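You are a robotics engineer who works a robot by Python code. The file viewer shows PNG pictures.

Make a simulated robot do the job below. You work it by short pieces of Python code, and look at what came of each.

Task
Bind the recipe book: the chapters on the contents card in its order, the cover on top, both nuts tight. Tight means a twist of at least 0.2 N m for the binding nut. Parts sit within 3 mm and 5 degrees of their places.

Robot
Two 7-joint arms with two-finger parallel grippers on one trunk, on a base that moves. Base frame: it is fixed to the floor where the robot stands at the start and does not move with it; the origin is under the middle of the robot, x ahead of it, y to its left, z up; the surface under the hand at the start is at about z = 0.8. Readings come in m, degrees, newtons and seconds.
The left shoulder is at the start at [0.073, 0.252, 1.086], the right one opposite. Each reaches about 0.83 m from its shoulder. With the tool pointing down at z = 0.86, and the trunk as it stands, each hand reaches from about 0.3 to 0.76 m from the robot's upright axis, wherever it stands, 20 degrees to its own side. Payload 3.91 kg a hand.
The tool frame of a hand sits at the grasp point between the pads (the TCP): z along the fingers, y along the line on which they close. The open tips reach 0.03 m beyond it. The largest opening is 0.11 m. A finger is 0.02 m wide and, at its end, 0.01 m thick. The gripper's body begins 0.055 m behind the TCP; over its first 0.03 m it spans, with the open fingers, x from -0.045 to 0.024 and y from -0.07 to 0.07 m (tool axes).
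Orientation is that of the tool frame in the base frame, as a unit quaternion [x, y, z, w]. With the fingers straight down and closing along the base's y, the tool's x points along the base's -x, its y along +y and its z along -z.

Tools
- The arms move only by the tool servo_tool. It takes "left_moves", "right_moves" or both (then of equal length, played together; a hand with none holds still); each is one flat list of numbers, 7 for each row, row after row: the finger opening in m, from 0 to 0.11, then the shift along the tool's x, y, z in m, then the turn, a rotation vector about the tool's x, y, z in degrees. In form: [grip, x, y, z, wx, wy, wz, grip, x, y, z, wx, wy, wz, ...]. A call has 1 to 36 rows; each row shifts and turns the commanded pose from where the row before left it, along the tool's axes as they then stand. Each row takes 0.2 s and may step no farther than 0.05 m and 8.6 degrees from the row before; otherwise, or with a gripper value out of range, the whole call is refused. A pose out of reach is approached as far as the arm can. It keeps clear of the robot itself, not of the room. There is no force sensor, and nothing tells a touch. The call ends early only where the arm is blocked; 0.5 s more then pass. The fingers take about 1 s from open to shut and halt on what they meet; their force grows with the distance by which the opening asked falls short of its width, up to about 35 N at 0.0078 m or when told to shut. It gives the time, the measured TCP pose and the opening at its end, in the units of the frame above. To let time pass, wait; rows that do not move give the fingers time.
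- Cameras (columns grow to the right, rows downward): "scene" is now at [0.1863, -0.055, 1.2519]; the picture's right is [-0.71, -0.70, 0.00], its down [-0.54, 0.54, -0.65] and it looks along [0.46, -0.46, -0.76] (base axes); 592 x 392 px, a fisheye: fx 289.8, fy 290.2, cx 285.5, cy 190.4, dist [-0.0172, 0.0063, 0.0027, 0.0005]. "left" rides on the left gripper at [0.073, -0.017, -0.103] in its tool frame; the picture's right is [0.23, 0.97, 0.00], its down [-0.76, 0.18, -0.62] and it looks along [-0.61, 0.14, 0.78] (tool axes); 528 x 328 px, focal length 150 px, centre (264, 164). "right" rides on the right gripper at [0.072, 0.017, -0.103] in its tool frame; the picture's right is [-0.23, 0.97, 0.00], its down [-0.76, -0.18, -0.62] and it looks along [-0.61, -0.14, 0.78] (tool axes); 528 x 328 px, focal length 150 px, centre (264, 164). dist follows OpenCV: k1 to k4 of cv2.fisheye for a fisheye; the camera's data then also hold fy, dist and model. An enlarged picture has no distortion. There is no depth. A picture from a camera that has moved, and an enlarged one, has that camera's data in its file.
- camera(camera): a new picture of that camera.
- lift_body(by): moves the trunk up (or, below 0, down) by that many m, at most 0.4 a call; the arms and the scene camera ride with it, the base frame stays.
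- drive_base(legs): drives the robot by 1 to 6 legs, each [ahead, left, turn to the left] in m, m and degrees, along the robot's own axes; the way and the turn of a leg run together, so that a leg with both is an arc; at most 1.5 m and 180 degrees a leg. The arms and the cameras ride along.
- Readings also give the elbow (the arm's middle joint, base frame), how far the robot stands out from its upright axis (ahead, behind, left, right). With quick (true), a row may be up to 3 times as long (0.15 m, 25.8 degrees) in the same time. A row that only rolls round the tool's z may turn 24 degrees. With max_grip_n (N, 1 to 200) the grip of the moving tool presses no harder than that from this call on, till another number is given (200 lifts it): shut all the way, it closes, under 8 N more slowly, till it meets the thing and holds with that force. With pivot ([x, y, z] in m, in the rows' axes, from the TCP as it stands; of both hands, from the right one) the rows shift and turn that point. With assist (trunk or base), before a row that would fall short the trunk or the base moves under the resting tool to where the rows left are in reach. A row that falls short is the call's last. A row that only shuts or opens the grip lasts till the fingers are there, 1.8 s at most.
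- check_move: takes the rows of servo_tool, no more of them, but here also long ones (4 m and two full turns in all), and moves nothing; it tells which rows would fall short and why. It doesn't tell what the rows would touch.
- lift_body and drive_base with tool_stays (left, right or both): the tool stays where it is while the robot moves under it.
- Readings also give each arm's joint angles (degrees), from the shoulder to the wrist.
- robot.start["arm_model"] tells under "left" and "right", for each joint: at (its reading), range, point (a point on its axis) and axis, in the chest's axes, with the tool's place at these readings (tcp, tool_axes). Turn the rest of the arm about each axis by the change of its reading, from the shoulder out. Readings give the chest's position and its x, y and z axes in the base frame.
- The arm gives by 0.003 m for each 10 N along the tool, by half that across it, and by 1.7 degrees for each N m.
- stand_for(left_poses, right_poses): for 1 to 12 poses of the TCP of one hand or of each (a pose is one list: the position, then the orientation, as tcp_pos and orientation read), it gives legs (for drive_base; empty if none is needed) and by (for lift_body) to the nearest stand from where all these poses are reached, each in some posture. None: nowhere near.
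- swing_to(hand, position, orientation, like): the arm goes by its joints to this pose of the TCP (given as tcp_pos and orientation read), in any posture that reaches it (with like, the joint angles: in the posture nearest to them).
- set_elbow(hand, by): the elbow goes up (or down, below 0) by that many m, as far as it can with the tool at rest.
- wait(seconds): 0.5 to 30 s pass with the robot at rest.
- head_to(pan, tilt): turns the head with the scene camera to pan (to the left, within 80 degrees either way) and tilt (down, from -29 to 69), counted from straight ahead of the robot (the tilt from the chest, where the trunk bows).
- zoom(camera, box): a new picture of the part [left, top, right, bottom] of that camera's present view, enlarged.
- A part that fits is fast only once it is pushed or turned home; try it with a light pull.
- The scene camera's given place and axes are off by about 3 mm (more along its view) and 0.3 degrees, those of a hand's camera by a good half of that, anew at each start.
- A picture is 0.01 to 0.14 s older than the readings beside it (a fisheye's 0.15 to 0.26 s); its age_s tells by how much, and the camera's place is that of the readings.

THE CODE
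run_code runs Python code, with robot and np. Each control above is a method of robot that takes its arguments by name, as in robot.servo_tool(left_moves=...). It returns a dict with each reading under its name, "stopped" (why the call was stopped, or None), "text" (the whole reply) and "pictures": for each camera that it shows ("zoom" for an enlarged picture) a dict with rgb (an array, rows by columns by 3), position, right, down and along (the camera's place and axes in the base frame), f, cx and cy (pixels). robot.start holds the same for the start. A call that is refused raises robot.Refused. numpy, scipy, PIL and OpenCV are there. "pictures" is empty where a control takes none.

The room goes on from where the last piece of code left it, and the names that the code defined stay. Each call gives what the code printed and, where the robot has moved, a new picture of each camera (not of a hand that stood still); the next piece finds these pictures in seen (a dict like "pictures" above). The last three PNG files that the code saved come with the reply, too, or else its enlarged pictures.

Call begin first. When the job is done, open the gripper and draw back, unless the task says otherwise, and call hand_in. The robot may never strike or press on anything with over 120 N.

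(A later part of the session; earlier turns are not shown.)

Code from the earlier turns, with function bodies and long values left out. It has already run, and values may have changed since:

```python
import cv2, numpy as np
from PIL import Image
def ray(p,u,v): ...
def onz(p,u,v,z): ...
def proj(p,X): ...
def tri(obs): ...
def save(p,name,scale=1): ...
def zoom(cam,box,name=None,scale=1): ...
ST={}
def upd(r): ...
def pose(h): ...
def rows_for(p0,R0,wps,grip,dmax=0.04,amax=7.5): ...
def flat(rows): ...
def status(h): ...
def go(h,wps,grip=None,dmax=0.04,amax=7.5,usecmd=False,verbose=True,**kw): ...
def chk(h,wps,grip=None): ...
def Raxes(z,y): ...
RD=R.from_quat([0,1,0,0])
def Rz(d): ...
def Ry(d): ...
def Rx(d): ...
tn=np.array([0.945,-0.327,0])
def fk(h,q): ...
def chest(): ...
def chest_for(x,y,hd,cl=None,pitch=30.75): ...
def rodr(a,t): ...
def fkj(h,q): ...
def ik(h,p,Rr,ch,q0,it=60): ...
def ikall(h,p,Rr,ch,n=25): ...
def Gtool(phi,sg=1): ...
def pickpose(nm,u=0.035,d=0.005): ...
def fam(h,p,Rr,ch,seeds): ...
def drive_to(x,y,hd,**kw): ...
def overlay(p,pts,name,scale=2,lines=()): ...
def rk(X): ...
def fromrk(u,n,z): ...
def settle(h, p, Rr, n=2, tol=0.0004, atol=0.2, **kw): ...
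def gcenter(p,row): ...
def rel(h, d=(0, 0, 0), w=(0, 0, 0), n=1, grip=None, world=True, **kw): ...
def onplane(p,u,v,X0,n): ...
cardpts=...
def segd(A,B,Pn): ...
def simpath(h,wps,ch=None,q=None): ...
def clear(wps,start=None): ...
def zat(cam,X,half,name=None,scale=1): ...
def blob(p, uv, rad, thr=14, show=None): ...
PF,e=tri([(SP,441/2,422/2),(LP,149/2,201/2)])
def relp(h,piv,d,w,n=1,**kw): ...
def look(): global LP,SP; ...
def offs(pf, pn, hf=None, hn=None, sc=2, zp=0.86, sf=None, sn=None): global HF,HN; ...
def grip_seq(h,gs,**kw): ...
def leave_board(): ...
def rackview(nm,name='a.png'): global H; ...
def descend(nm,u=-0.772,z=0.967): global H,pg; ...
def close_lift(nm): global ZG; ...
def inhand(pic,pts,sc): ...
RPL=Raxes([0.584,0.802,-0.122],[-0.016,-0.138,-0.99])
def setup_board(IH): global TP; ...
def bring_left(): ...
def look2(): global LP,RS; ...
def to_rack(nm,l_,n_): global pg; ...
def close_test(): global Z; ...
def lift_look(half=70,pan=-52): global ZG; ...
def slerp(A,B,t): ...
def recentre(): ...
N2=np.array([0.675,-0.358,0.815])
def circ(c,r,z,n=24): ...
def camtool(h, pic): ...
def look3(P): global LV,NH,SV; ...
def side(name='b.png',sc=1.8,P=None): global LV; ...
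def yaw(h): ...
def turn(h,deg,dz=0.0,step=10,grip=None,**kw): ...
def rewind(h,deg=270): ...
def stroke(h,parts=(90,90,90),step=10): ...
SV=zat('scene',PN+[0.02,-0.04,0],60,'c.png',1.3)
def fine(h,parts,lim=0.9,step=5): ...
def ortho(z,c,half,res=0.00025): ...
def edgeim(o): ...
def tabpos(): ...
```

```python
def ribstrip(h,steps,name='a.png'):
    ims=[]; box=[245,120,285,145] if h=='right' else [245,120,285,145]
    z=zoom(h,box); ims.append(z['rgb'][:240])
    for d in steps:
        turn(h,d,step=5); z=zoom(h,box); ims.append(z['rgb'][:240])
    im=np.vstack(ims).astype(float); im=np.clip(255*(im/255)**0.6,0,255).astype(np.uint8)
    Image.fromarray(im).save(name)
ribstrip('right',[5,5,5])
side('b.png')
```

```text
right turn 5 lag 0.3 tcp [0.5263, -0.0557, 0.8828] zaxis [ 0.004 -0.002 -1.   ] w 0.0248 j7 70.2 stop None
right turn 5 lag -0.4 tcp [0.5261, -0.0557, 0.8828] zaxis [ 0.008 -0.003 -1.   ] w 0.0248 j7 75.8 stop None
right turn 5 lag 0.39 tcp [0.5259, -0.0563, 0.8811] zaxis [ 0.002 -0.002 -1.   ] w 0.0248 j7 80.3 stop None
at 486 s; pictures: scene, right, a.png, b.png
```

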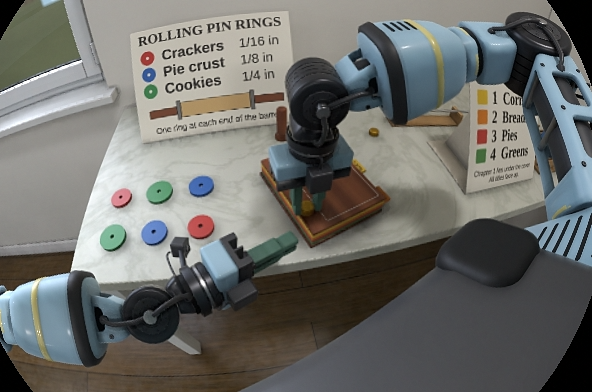

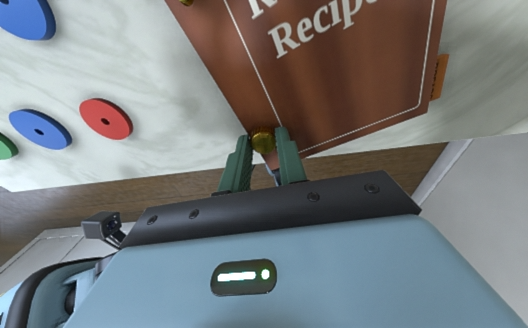

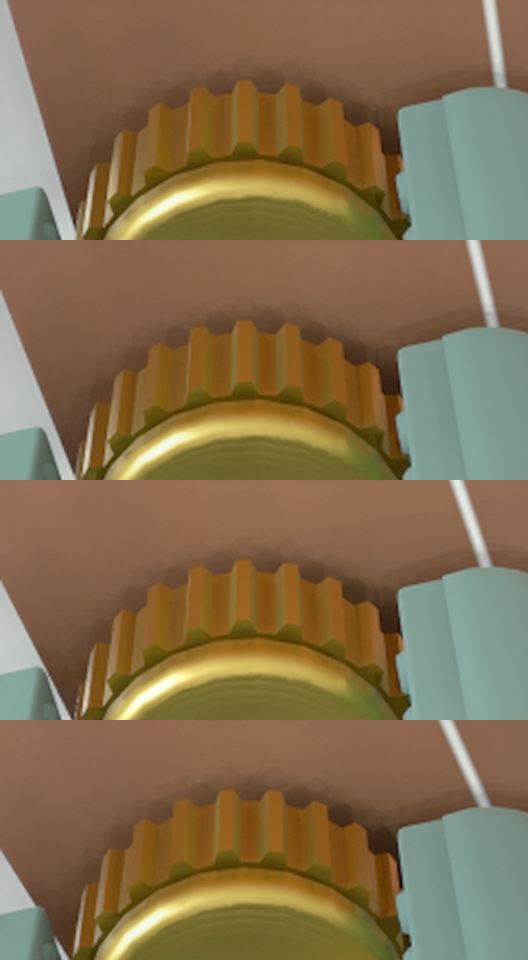

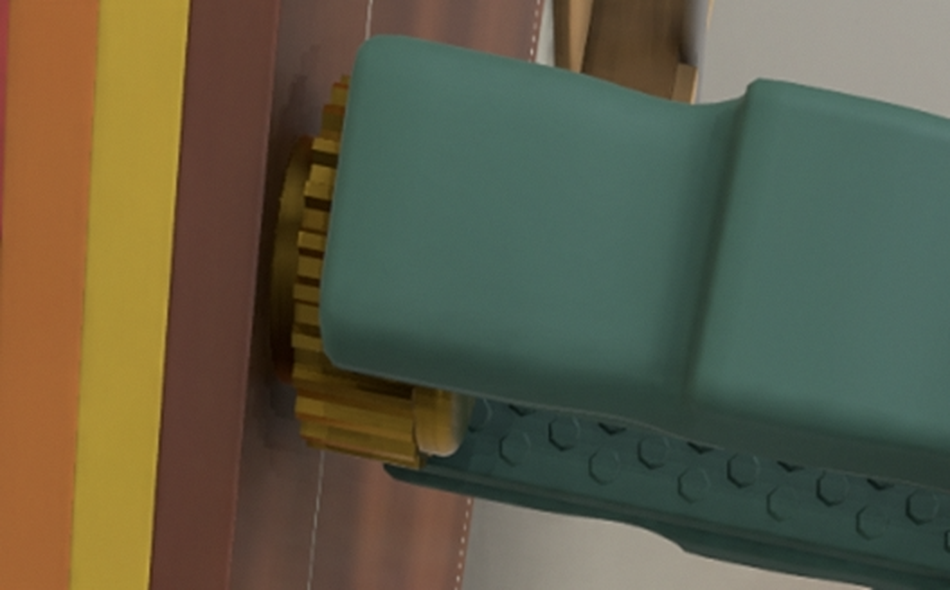

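```python
y0=yaw('right'); print(tabpos(), y0)
ribstrip('right',[4,4,4])
print(tabpos(), yaw('right'))
side('b.png')
yb=yaw('right'); jb=ST['right_joint angles']
```

```text
[0.     0.0005] -14.59100942035576
right turn 4 lag 0.06 tcp [0.5258, -0.0562, 0.8811] zaxis [ 0. -0. -1.] w 0.0249 j7 84.0 stop None
right turn 4 lag -0.54 tcp [0.5257, -0.0561, 0.8811] zaxis [-0.002  0.    -1.   ] w 0.0245 j7 88.5 stop None
right turn 4 lag 0.36 tcp [0.5257, -0.0561, 0.8811] zaxis [-0.    -0.002 -1.   ] w 0.0245 j7 92.2 stop None
[0.     0.0005] -26.71065617453075
at 487 s; pictures: scene, right, a.png, b.png
```

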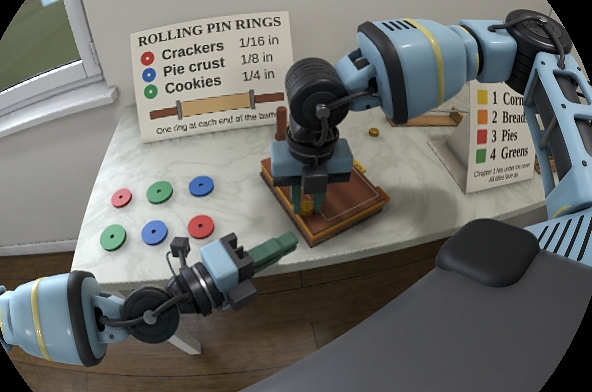

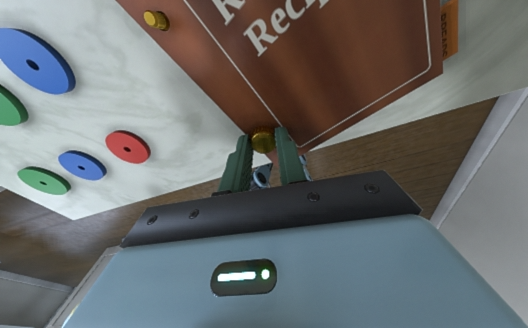

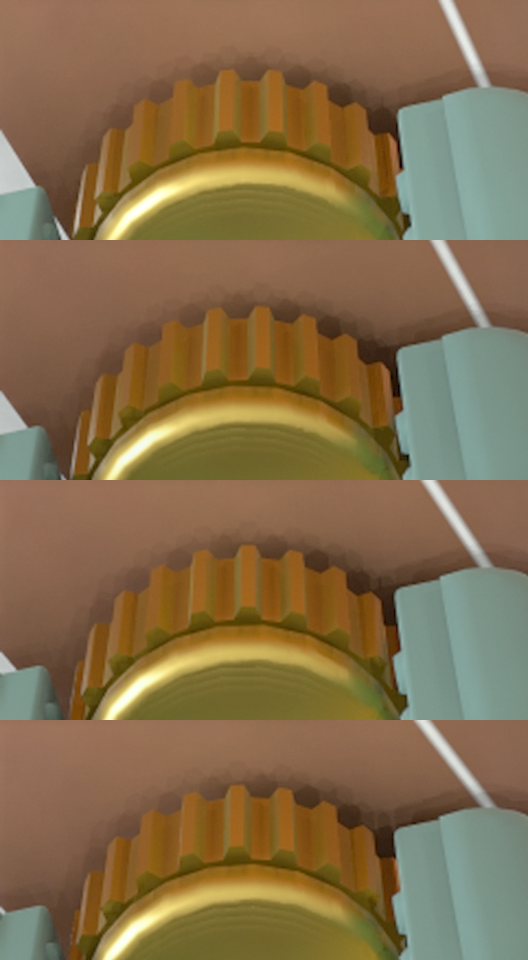

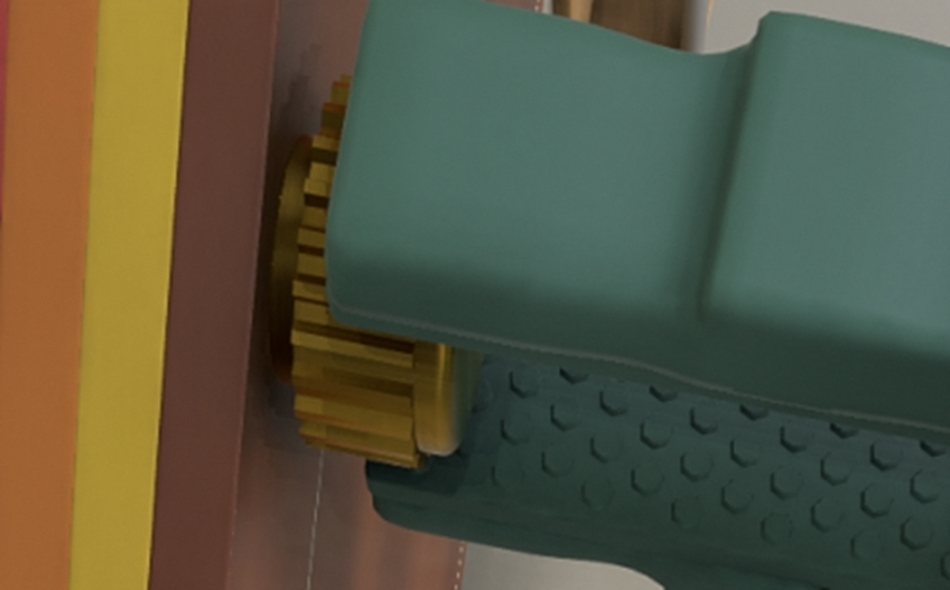

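```python
def handortho(h,zt=0.034,half=0.11,res=0.0004,box=[150,0,400,160]):
    z=zoom(h,box); T=dict(z)
    if h not in TAX: 
        t=camtool(h,z); TAX[h]={k:t[k] for k in('position','right','down','along')}
    T.update(TAX[h])
    n=int(2*half/res); g=(np.arange(n)-n/2+.5)*res
    Xs=np.stack([g[:,None]+0*g[None,:],g[None,:]+0*g[:,None],np.full((n,n),zt)],-1)-T['position']
    den=Xs@T['along']
    u=T['cx']+T['f']*(Xs@T['right'])/den-.5; v=T['cy']+T['f']*(Xs@T['down'])/den-.5
    o=cv2.remap(z['rgb'].astype(np.uint8),u.astype(np.float32),v.astype(np.float32),cv2.INTER_LINEAR)
    m=((u>3)&(u<524)&(v>3)&(v<324)&(den>0.02)&(g[:,None]>0.022)).astype(np.uint8)
    return o,m
TAX={}
def rot_between(o1,o2,m):
    f=lambda o:(lambda g:g-cv2.GaussianBlur(g,(0,0),6))(cv2.GaussianBlur(cv2.cvtColor(o,cv2.COLOR_RGB2GRAY).astype(np.float32),(0,0),1.2))
    mm=cv2.erode(m,np.ones((31,31),np.uint8)); W=np.eye(2,3,dtype=np.float32)
    cc,W=cv2.findTransformECC(f(o1),f(o2),W,cv2.MOTION_EUCLIDEAN,(3,200,1e-7),mm,1)
    c=np.array(o1.shape[:2])/2; sh=(W[:,:2]@c+W[:,2]-c)*0.4
    return round(float(np.degrees(np.arctan2(W[1,0],W[0,0]))),3),sh.round(2),round(cc,3)
o1,m=handortho('right')
# keep it loaded: one more slipping step, then picture, open, picture
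turn('right',3,step=3); o2,_=handortho('right'); print('3 deg step seen as',rot_between(o1,o2,m))
yb=yaw('right'); jb=ST['right_joint angles'][6]
grip_seq('right',[0.032,0.040]); upd(robot.wait(seconds=0.5))
o3,_=handortho('right'); print('spring-back',rot_between(o2,o3,m),'yaw',yb-yaw('right'),'j7',ST['right_joint angles'][6]-jb)
Image.fromarray(np.hstack([o2,o3])).save('a.png')
```

```text
right turn 3 lag 0.28 tcp [0.5257, -0.0561, 0.8811] zaxis [ 0. -0. -1.] w 0.0244 j7 94.8 stop None
Traceback (most recent call last):
  File "code130", line 22, in <module>
    turn('right',3,step=3); o2,_=handortho('right'); print('3 deg step seen as',rot_between(o1,o2,m))
                                                                                ~~~~~~~~~~~^^^^^^^^^
  File "code130", line 17, in rot_between
    cc,W=cv2.findTransformECC(f(o1),f(o2),W,cv2.MOTION_EUCLIDEAN,(3,200,1e-7),mm,1)
         ~~~~~~~~~~~~~~~~~~~~^^^^^^^^^^^^^^^^^^^^^^^^^^^^^^^^^^^^^^^^^^^^^^^^^^^^^^
cv2.error: OpenCV(4.12.0) /io/opencv/modules/video/src/ecc.cpp:589: error: (-7:Iterations do not converge) The algorithm stopped before its convergence. The correlation is going to be minimized. Images may be uncorrelated or non-overlapped in function 'findTransformECC'
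at 488 s; pictures: scene, 750_zoom.png, 752_zoom.png
```

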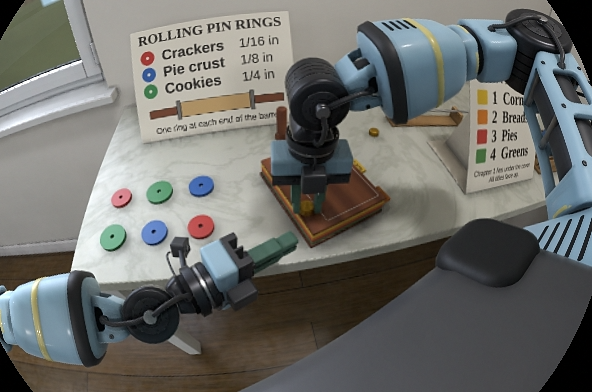

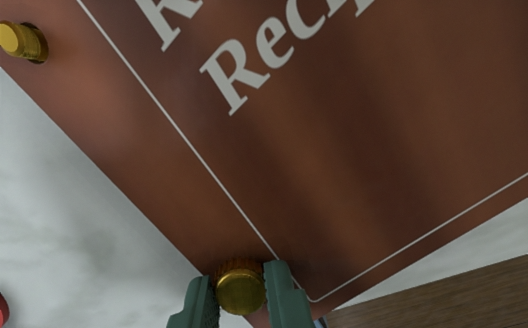

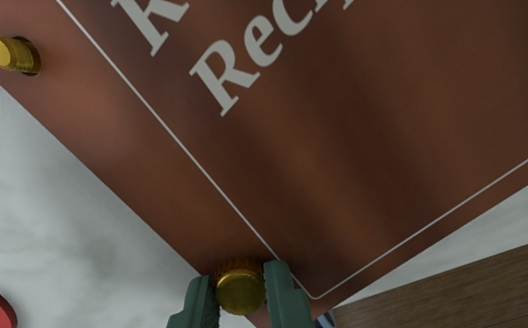

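```python
def line_angle(o,m,a0=None):
    g=cv2.GaussianBlur(o[...,2].astype(np.float32),(0,0),0.8)
    th=cv2.morphologyEx(g,cv2.MORPH_TOPHAT,np.ones((7,7),np.uint8))*cv2.erode(m,np.ones((9,9),np.uint8))
    ys,xs=np.nonzero(th>18); w=th[ys,xs]; xs=xs-o.shape[1]/2; ys=ys-o.shape[0]/2
    best=[]
    for a_ in np.arange(0,180,0.25):
        d=xs*np.cos(np.radians(a_))+ys*np.sin(np.radians(a_)); hst,e=np.histogram(d,np.arange(-400,401,2),weights=w); i=hst.argmax(); best.append((hst[i],a_,e[i]+1))
    out=[]
    best=np.array(best); b1=best[best[:,0].argmax()]
    sel=np.abs((best[:,1]-b1[1]-90+90)%180-90)<3; b2=best[sel][best[sel][:,0].argmax()]
    for _,a_,d0 in (b1,b2):
        for it in range(4):
            n=np.array([np.cos(np.radians(a_)),np.sin(np.radians(a_))]); k=np.abs(xs*n[0]+ys*n[1]-d0)<3.5
            P_=np.c_[xs[k],ys[k]]; c=np.average(P_,0,w[k]); ev,V=np.linalg.eigh(np.cov((P_-c).T,aweights=w[k])); n=V[:,0]*np.sign(V[:,0]@n)
            a_=np.degrees(np.arctan2(n[1],n[0])); d0=c@n
        out.append((round(a_,3),round(d0*0.4,2),int(k.sum())))
    return sorted(out)
print('o1',line_angle(o1,m)); print('o2',line_angle(o2,m))
o2b,_=handortho('right'); print('o2b',line_angle(o2b,m))
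yb=yaw('right'); jb=ST['right_joint angles'][6]
grip_seq('right',[0.032,0.040]); upd(robot.wait(seconds=0.5))
o3,_=handortho('right'); print('open',line_angle(o3,m),'yaw',yb-yaw('right'),'j7',ST['right_joint angles'][6]-jb)
Image.fromarray(np.hstack([o2,o3])).save('a.png')
```

```text
o1 [(np.float64(25.455), np.float64(20.37), 921), (np.float64(115.698), np.float64(55.18), 423)]
o2 [(np.float64(28.028), np.float64(20.42), 945), (np.float64(118.262), np.float64(55.2), 388)]
o2b [(np.float64(28.029), np.float64(20.41), 957), (np.float64(118.287), np.float64(55.17), 394)]
right w 0.0403 at [0.5257, -0.0561, 0.8811] None
open [(np.float64(28.691), np.float64(20.37), 955), (np.float64(118.958), np.float64(55.18), 392)] yaw 0.47260657644653037 j7 0.5
at 489 s; pictures: scene, right, a.png
```

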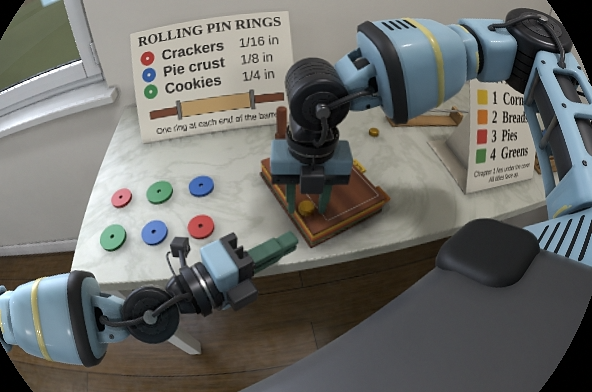

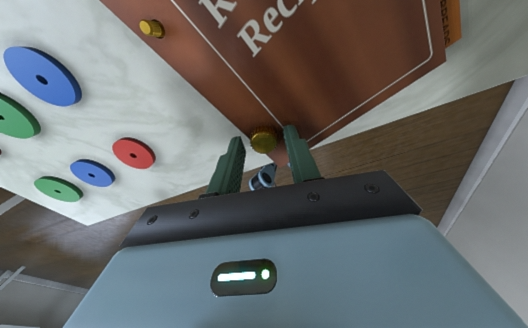

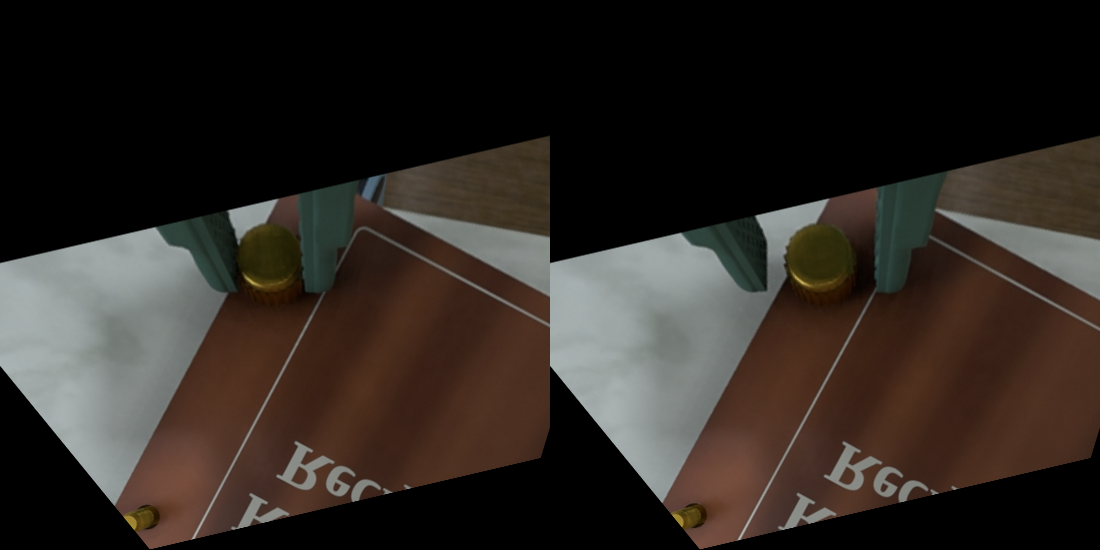

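```python
rel('right',[0,0,0.03],n=3)
side('b.png')
wr=[([0.50,-0.12,1.0],Rz(150)*RD),([0.45,-0.20,1.14],Rz(150)*RD)]
r=chk('right',wr)
if 'every row' in r['text']: go('right',wr,dmax=0.03)
seedsL=[[134,5,-70,88,-76,110,-91],[128,-9,-91,54,-83,93,-117],[147,49,-80,115,-61,109,-108],[130,10,-96,85,-76,72,-17]]
for bx,by,hd in((0.06,-0.2,-19),(0.06,-0.2,-30),(0.04,-0.28,-19),(0.02,-0.3,-25),(0.07,-0.05,0),(0.09,-0.02,-10)):
    ch=chest_for(bx,by,hd); print('--',bx,by,hd,'n',round(np.array([bx,by,0])@tn,3))
    for nm,X in(('n2',N2+[0,0,0.02]),('n2 up',N2+[0,0,0.12]),('pf',PF+[0,0,0.03])):
        o=fam('left',X,RD,ch,seedsL)
        print('  ',nm,[(int(m),q.round().tolist(),round(segd(pts[3],pts[5],cardpts),3)) for m,q,pts in o[:1]])
```

```text
right moved mm [-0.2  1.9 30.7] deg [0. 0. 0.] at [ 0.5255 -0.0542  0.9118] w 0.0403 stop None
every row is in reach
err mm [-1.5  2.4  1.8] deg [-0.   -0.    0.09]
right tcp [ 0.4485 -0.1976  1.1418] z [ 0. -0. -1.] y [-0.499 -0.867  0.   ] w 0.0403 j [3.4, 111.4, 62.6, 112.7, -57.7, 110.7, 75.0] elb [0.2303, -0.3792, 1.2065]
-- 0.06 -0.2 -19 n 0.122
   n2 [(28, [117.0, 6.0, -96.0, 53.0, -89.0, 83.0, -114.0], np.float64(0.177))]
   n2 up [(25, [128.0, 6.0, -97.0, 54.0, -81.0, 89.0, -114.0], np.float64(0.179))]
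   pf [(30, [129.0, 60.0, -101.0, 106.0, -87.0, 85.0, -115.0], np.float64(0.42))]
-- 0.06 -0.2 -30 n 0.122
   n2 [(36, [121.0, 26.0, -102.0, 73.0, -86.0, 79.0, -103.0], np.float64(0.177))]
   n2 up [(26, [129.0, 27.0, -98.0, 74.0, -82.0, 88.0, -103.0], np.float64(0.179))]
   pf [(27, [131.0, 79.0, -103.0, 116.0, -89.0, 87.0, -113.0], np.float64(0.42))]
-- 0.04 -0.28 -19 n 0.129
   n2 [(35, [121.0, 19.0, -101.0, 66.0, -85.0, 79.0, -115.0], np.float64(0.177))]
   n2 up [(25, [128.0, 19.0, -97.0, 66.0, -82.0, 89.0, -115.0], np.float64(0.179))]
   pf [(29, [129.0, 69.0, -101.0, 103.0, -88.0, 86.0, -127.0], np.float64(0.42))]
-- 0.02 -0.3 -25 n 0.117
   n2 [(36, [121.0, 31.0, -102.0, 73.0, -86.0, 79.0, -114.0], np.float64(0.177))]
   n2 up [(25, [129.0, 32.0, -97.0, 73.0, -82.0, 89.0, -114.0], np.float64(0.179))]
   pf [(27, [130.0, 80.0, -102.0, 103.0, -89.0, 87.0, -132.0], np.float64(0.42))]
-- 0.07 -0.05 0 n 0.082
   n2 []
   n2 up []
   pf [(28, [125.0, 6.0, -98.0, 71.0, -84.0, 84.0, -116.0], np.float64(0.42))]
-- 0.09 -0.02 -10 n 0.092
   n2 []
   n2 up []
   pf [(31, [126.0, 18.0, -99.0, 86.0, -84.0, 83.0, -103.0], np.float64(0.42))]
at 493 s; pictures: scene, right, b.png
```

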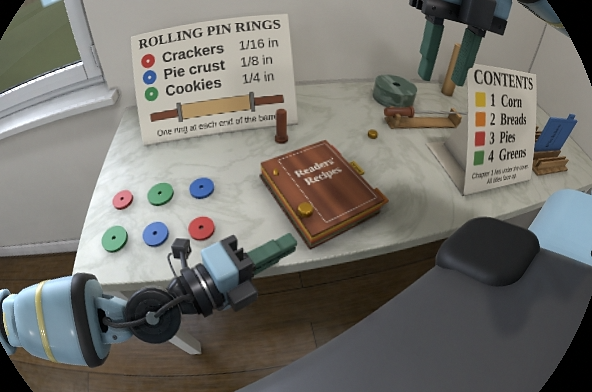

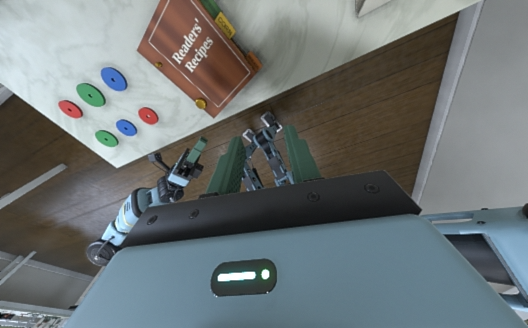

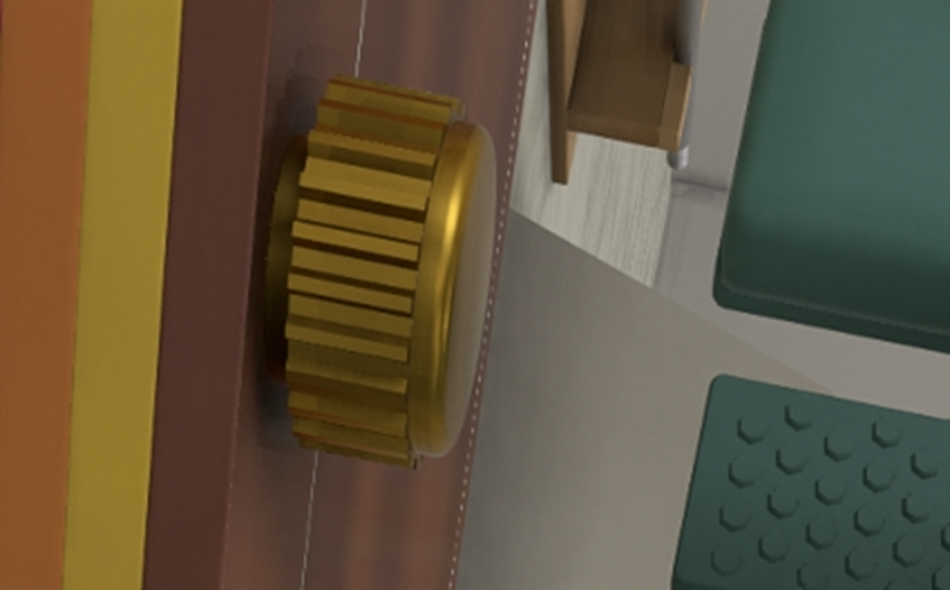

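```python
p,Rr=pose('left')
RL2=Rz(90)*RD
wl=[(p+[0,0.01,0.08],Rr),([0.48,0.16,1.04],slerp(Rr,RL2,0.6)),([0.48,0.34,1.11],RL2)]
r=chk('left',wl)
if 'every row' in r['text']:
    go('left',wl,grip=0.045,dmax=0.03,amax=6)
    upd(robot.drive_base(legs=[[0,0,-22]])); print(ST['robot x, y, heading'])
    drive_to(0.035,-0.27,-22)
    upd(robot.head_to(pan=12,tilt=45))
    status('left'); status('right')
```

```text
every row is in reach
err mm [ 0.2 -0.7  1.6] deg [ 0.08 -0.24 -0.08]
left tcp [0.4802 0.3393 1.1116] z [ 0.004  0.001 -1.   ] y [-1.     0.001 -0.004] w 0.0448 j [154.2, 41.4, -90.5, 113.1, -58.3, 99.6, -15.9] elb [0.3702, 0.623, 1.2382]
[0.0717, 0.1693, -21.9]
drive None [0.0326, -0.2713, -21.9] chest [0.0868, -0.295, 1.0957]
left tcp [ 0.4718 -0.27    1.111 ] z [ 0.  0. -1.] y [-0.926  0.377  0.   ] w 0.0448 j [154.2, 41.3, -90.5, 113.1, -58.2, 99.5, -15.9] elb [0.478, 0.0314, 1.2348]
right tcp [ 0.2411 -0.7565  1.1388] z [ 0. -0. -1.] y [-0.79  -0.613  0.   ] w 0.0403 j [4.7, 111.6, 60.3, 113.1, -57.7, 109.8, 74.6] elb [-0.028, -0.8433, 1.2103]
at 506 s; pictures: scene, right, left
```

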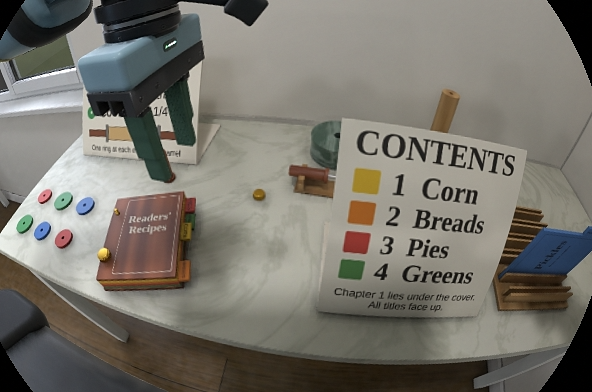

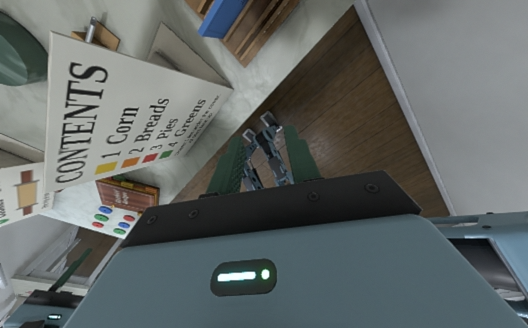

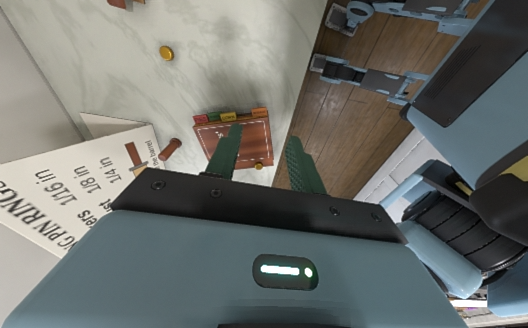

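```python
RN2=Rz(200)*RD
wl=[([0.60,-0.28,1.03],Rz(135)*RD),([0.675,-0.358,0.96],RN2),([0.675,-0.358,0.90],RN2)]
r=chk('left',wl+[([0.675,-0.358,0.832],RN2)])
if 'every row' in r['text']:
    go('left',wl,dmax=0.03,amax=7)
    NH=zat('left',N2,30,'a.png',1.6)
    n2s=zat('scene',N2+[0,0,0.02],26,'b.png',1.4)
```

```text
every row is in reach
err mm [-1.2  1.1  0.8] deg [0.11 0.02 0.04]
left tcp [ 0.6738 -0.3569  0.9008] z [-0.     0.002 -1.   ] y [ 0.343 -0.939 -0.002] w 0.0448 j [136.0, 21.5, -115.6, 70.6, -69.7, 76.5, 85.7] elb [0.5242, -0.0963, 1.1507]
at 510 s; pictures: scene, left, a.png, b.png
```

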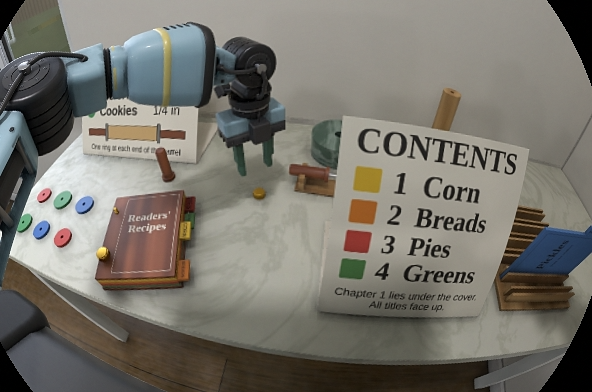

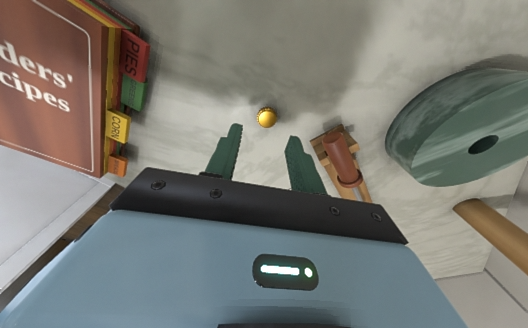

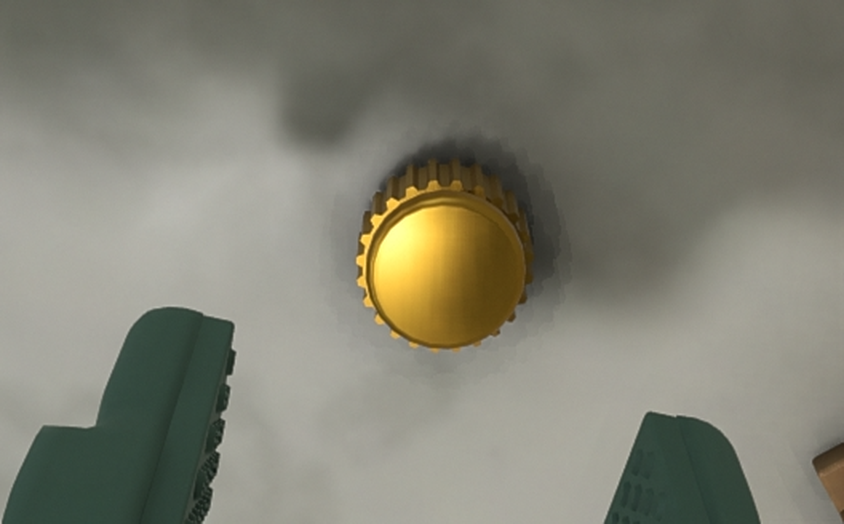

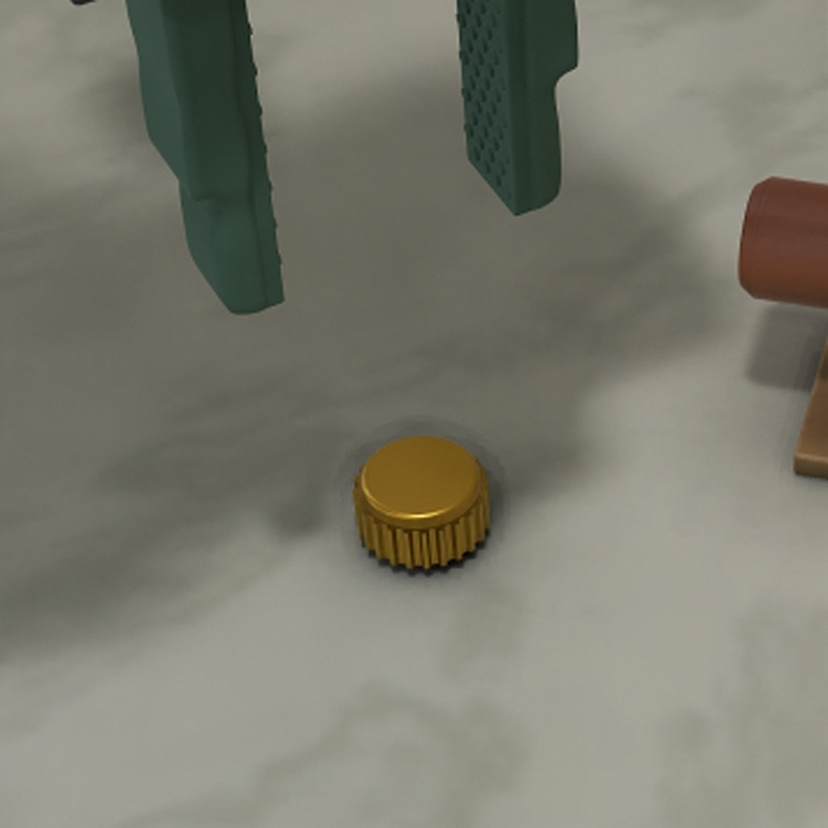

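```python
X,e=tri([(NH,446/1.6,270/1.6),(n2s,421/1.4,479/1.4)]); print(X,e)
p,Rr=pose('left'); T=camtool('left',NH)
nt=onz(T,446/1.6,270/1.6,p[2]-0.815); print('nut in tool',nt, 'dia',np.linalg.norm(onz(T,366/1.6,265/1.6,p[2]-0.815)-onz(T,526/1.6,275/1.6,p[2]-0.815)))
t1=onz(T,233/1.6,322/1.6,0.03); t2=onz(T,647/1.6,412/1.6,0.03); print(t1,t2)
ctr=np.array([(t1[0]+t2[0])/2-0.0095,(t1[1]+t2[1])/2,0]); print('finger centre',ctr)
d=Rr.apply([nt[0]-ctr[0],nt[1]-ctr[1],0]); print(d)
rel('left',[d[0],d[1],-0.050],n=4)
rel('left',[0,0,-0.014],n=3)
NH=zoom('left',[215,105,315,175],'a.png',1.8)
n2s=zat('scene',N2,18,'b.png',1.4)
```

```text
[ 0.6769 -0.3593  0.8165] [[-7.5, -3.9], [6.6, -2.4]]
nut in tool [0.0002 0.0046 0.0858] dia 0.023892441503508603
[ 0.0108 -0.0227  0.03  ] [0.0108 0.0243 0.03  ]
finger centre [0.0013 0.0008 0.    ]
[ 0.0002 -0.004  -0.    ]
left moved mm [  1.7  -5.3 -49. ] deg [-0.11 -0.02  0.  ] at [ 0.6755 -0.3622  0.8518] w 0.0448 stop None
left moved mm [  0.4   0.  -15.4] deg [0.11 0.02 0.  ] at [ 0.6759 -0.3622  0.8364] w 0.0448 stop None
at 512 s; pictures: scene, left, a.png, b.png
```

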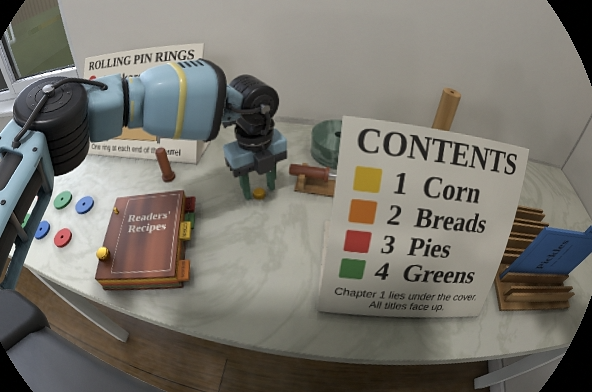

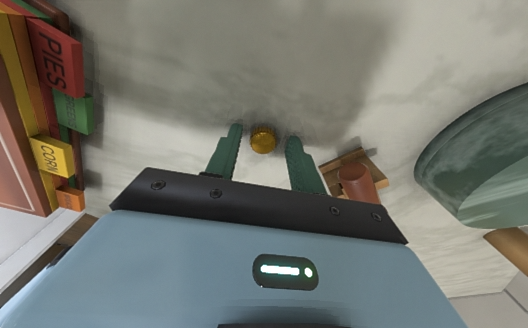

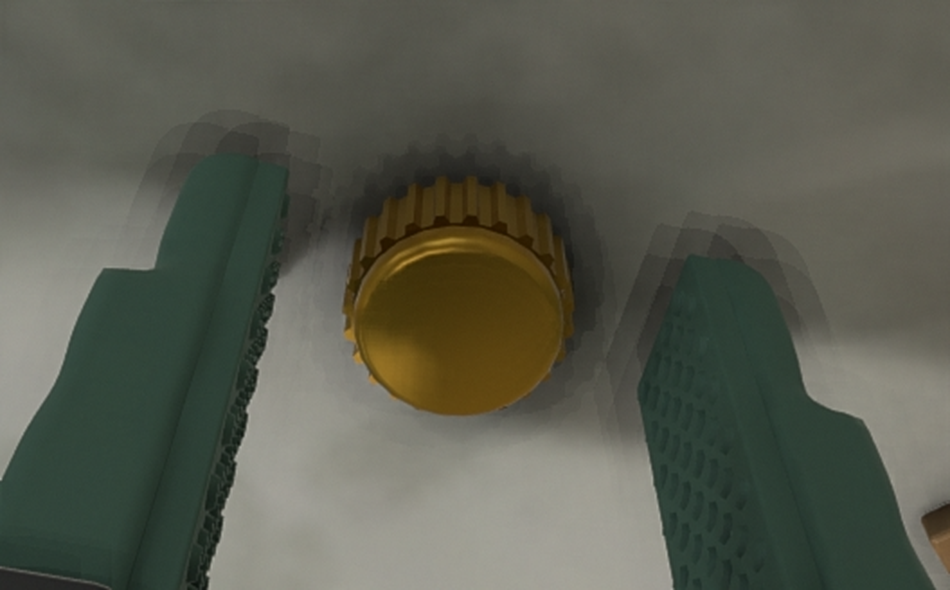

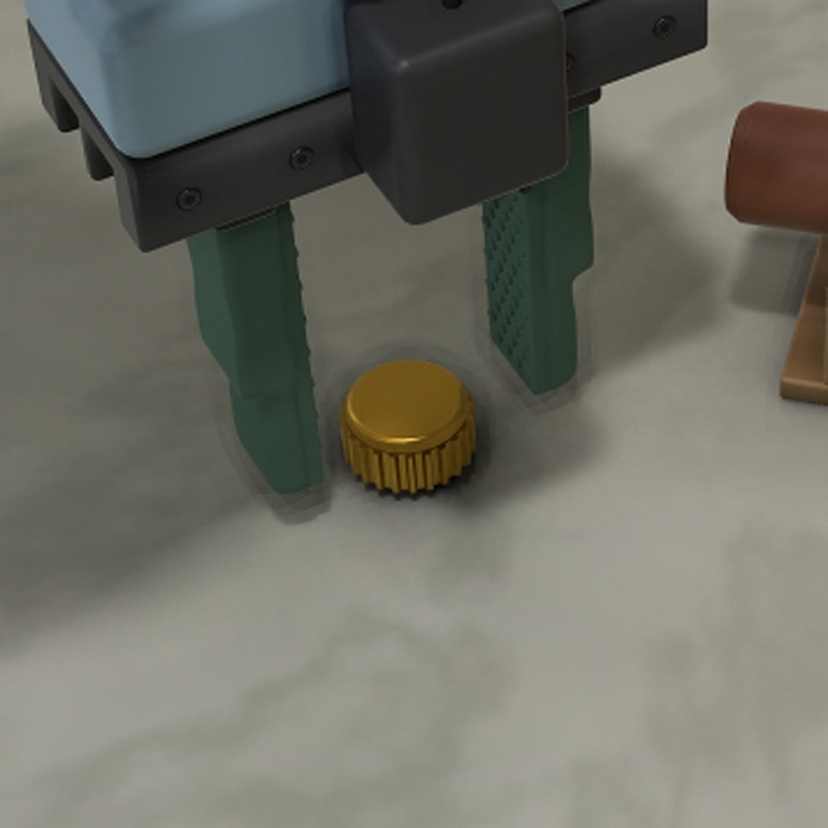

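```python
p,Rr=pose('left'); T=camtool('left',NH)
for z in (0.020,0.022,0.024): print(z,onz(T,459/1.8,320/1.8,z),np.linalg.norm(onz(T,354/1.8,314/1.8,z)-onz(T,564/1.8,326/1.8,z)))
t1=onz(T,288/1.8,168/1.8,0.03); t2=onz(T,688/1.8,255/1.8,0.03); t3=onz(T,638/1.8,390/1.8,0.03); print(t1,t2,t3)
ctr=np.array([(t2[0]+t3[0])/2,(t1[1]+t2[1])/2,0]); nt=onz(T,459/1.8,320/1.8,0.0225); print(ctr,nt)
d=Rr.apply([nt[0]-ctr[0],nt[1]-ctr[1],0]); print(d)
if np.linalg.norm(d)<0.004:
    rel('left',[d[0],d[1],-0.002],n=1)
    NH=zoom('left',[215,105,315,175],'a.png',1.5)
    grip_seq('left',[0.034]); grip_seq('left',[0.0,0.0]); upd(robot.wait(seconds=0.6)); print(ST['left_width'])
    rel('left',[0,0,0.02],n=4)
    rel('left',[0,0,0.10],n=4)
    NH=zoom('left',[215,105,315,175],'b.png',1.5)
```

```text
0.02 [ 0.002  -0.0008  0.02  ] 0.02350056727294286
0.022 [ 0.0008 -0.0005  0.022 ] 0.023882690318031363
0.024 [-0.0003 -0.0003  0.024 ] 0.024264813363119867
[ 0.0108 -0.0223  0.03  ] [0.0107 0.0246 0.03  ] [-0.0086  0.0248  0.03  ]
[0.0011 0.0011 0.    ] [ 0.0005 -0.0005  0.0225]
[-0.0011  0.0013  0.    ]
left moved mm [-0.7  1.7 -0.7] deg [-0.09 -0.13 -0.  ] at [ 0.6752 -0.3605  0.8357] w 0.0448 stop None
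left w 0.0339 at [0.6752, -0.3605, 0.8356] None
left w 0.0249 at [0.6752, -0.3605, 0.8356] None
0.0249
left moved mm [ 0.1 -0.4 18.8] deg [ 0.02 -0.11  0.  ] at [ 0.6753 -0.3609  0.8544] w 0.0249 stop None
left moved mm [  1.1  -1.2 101.2] deg [-0.02  0.11  0.  ] at [ 0.6764 -0.3621  0.9556] w 0.0249 stop None
at 517 s; pictures: scene, left, a.png, b.png
```

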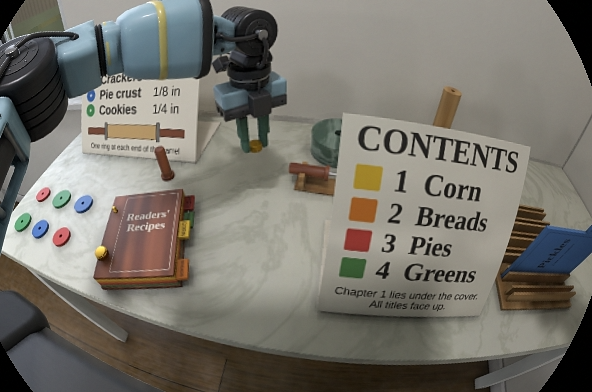

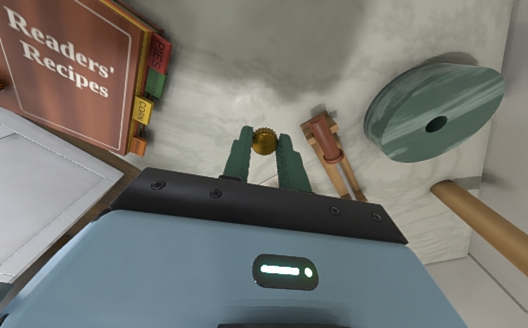

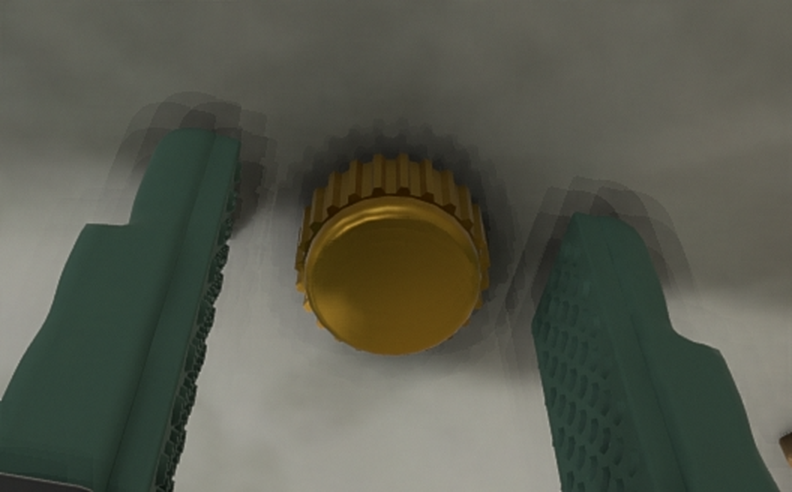

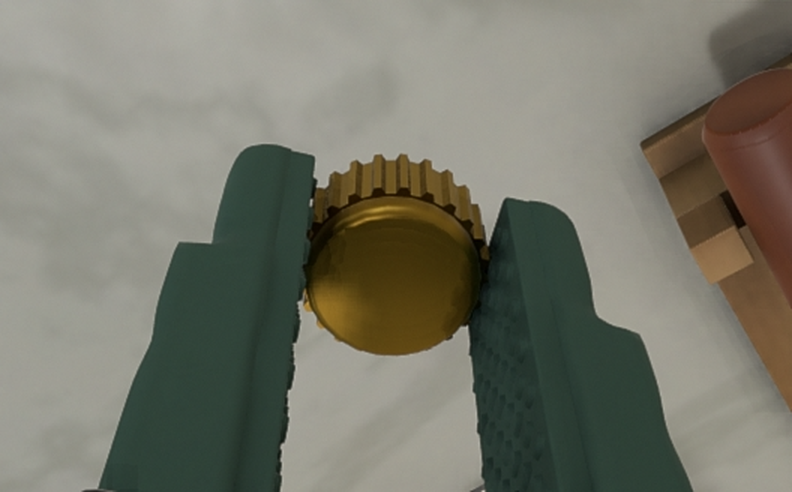

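```python
RN2=Rz(180)*RD
go('left',[([0.635,-0.056,0.965],RN2)],dmax=0.025,amax=5)
drive_to(0.085,-0.02,-5,tool_stays='left')
upd(robot.head_to(pan=-5,tilt=45))
status('left'); status('right')
RO=np.array([0.52,-0.21,0.905])
wr=[([0.45,-0.27,1.10],slerp(pose('right')[1],RPL,0.4)),([0.50,-0.21,1.02],RPL),(RO,RPL)]
chk('right',wr); simpath('right',wr)
```

```text
err mm [-2.2  2.  -0.6] deg [-0.34 -0.11  0.23]
left tcp [ 0.6328 -0.054   0.9644] z [ 0.002 -0.006 -1.   ] y [ 0.004 -1.     0.006] w 0.0249 j [151.6, 71.5, -115.3, 104.3, -80.0, 91.4, 53.0] elb [0.4229, 0.1715, 1.1396]
drive None [0.0847, -0.0237, -4.8] chest [0.1427, -0.0272, 1.1004]
left tcp [ 0.6331 -0.0539  0.9646] z [ 0.002  0.    -1.   ] y [ 0.002 -1.     0.   ] w 0.0249 j [136.6, 9.9, -102.2, 78.1, -72.6, 84.4, 70.4] elb [0.5031, 0.2221, 1.1742]
right tcp [ 0.4265 -0.4226  1.1408] z [ 0. -0. -1.] y [-0.572 -0.82   0.   ] w 0.0403 j [4.6, 111.5, 59.8, 113.4, -57.9, 109.3, 74.5] elb [0.1911, -0.5827, 1.2127]
every row is in reach
[ 0.45 -0.27  1.1 ] [ -2. 110.  63. 133. -60.  65.  91.] elb [ 0.2  -0.59  1.2 ] l -0.49
fail [ 0.4833 -0.23    1.0467]
at 530 s; pictures: scene, right, left
```

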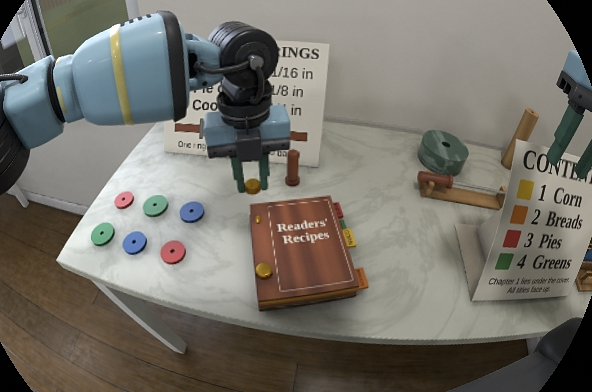

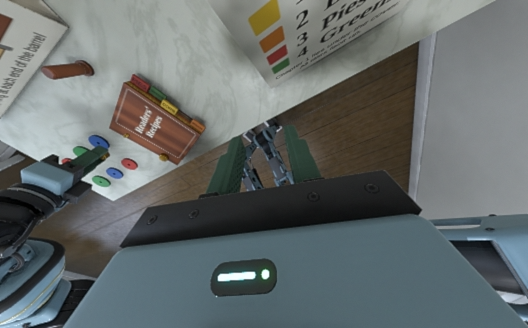

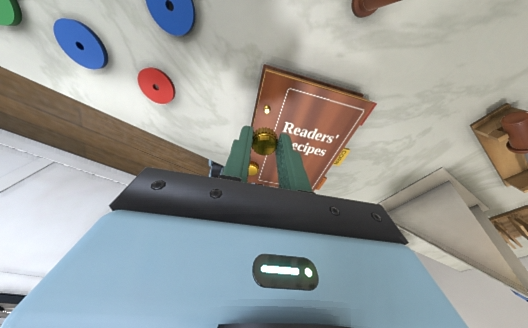

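```python
wr=[([0.48,-0.28,1.10],slerp(pose('right')[1],RPL,0.4)),([0.53,-0.22,1.02],RPL),(RO,RPL)]
r=chk('right',wr)
if 'every row' in r['text']:
    go('right',wr,grip=0.005,dmax=0.03,amax=5)
    go('left',[([0.6355,-0.056,0.925],RN2)],dmax=0.01)
    def look3L():
        global NH,LV,SV
        NH=zoom('left',[205,90,325,170],'a.png',1.6)
        LV=zat('right',PF+[0,0,0.014],24,'b.png',1.8)
        SV=zat('scene',PF+[0,0,0.015],22,'c.png',1.4)
    look3L()
```

```text
every row is in reach
err mm [ 0.2  1.5 -2.5] deg [-0.12 -0.12  0.07]
right tcp [ 0.5202 -0.2085  0.9025] z [ 0.584  0.803 -0.123] y [-0.014 -0.141 -0.99 ] w 0.0046 j [-48.2, 117.5, 39.3, 129.0, -87.6, -29.4, 64.4] elb [0.2863, -0.5788, 1.1095]
err mm [ 0.8 -1.5 -2. ] deg [-0.   -0.11  0.11]
left tcp [ 0.6363 -0.0575  0.923 ] z [ 0.002  0.    -1.   ] y [ 0.002 -1.     0.   ] w 0.0249 j [132.6, 9.3, -103.8, 78.2, -75.8, 81.2, 71.0] elb [0.5075, 0.2188, 1.1543]
at 536 s; pictures: scene, right, left, a.png, b.png, c.png
```

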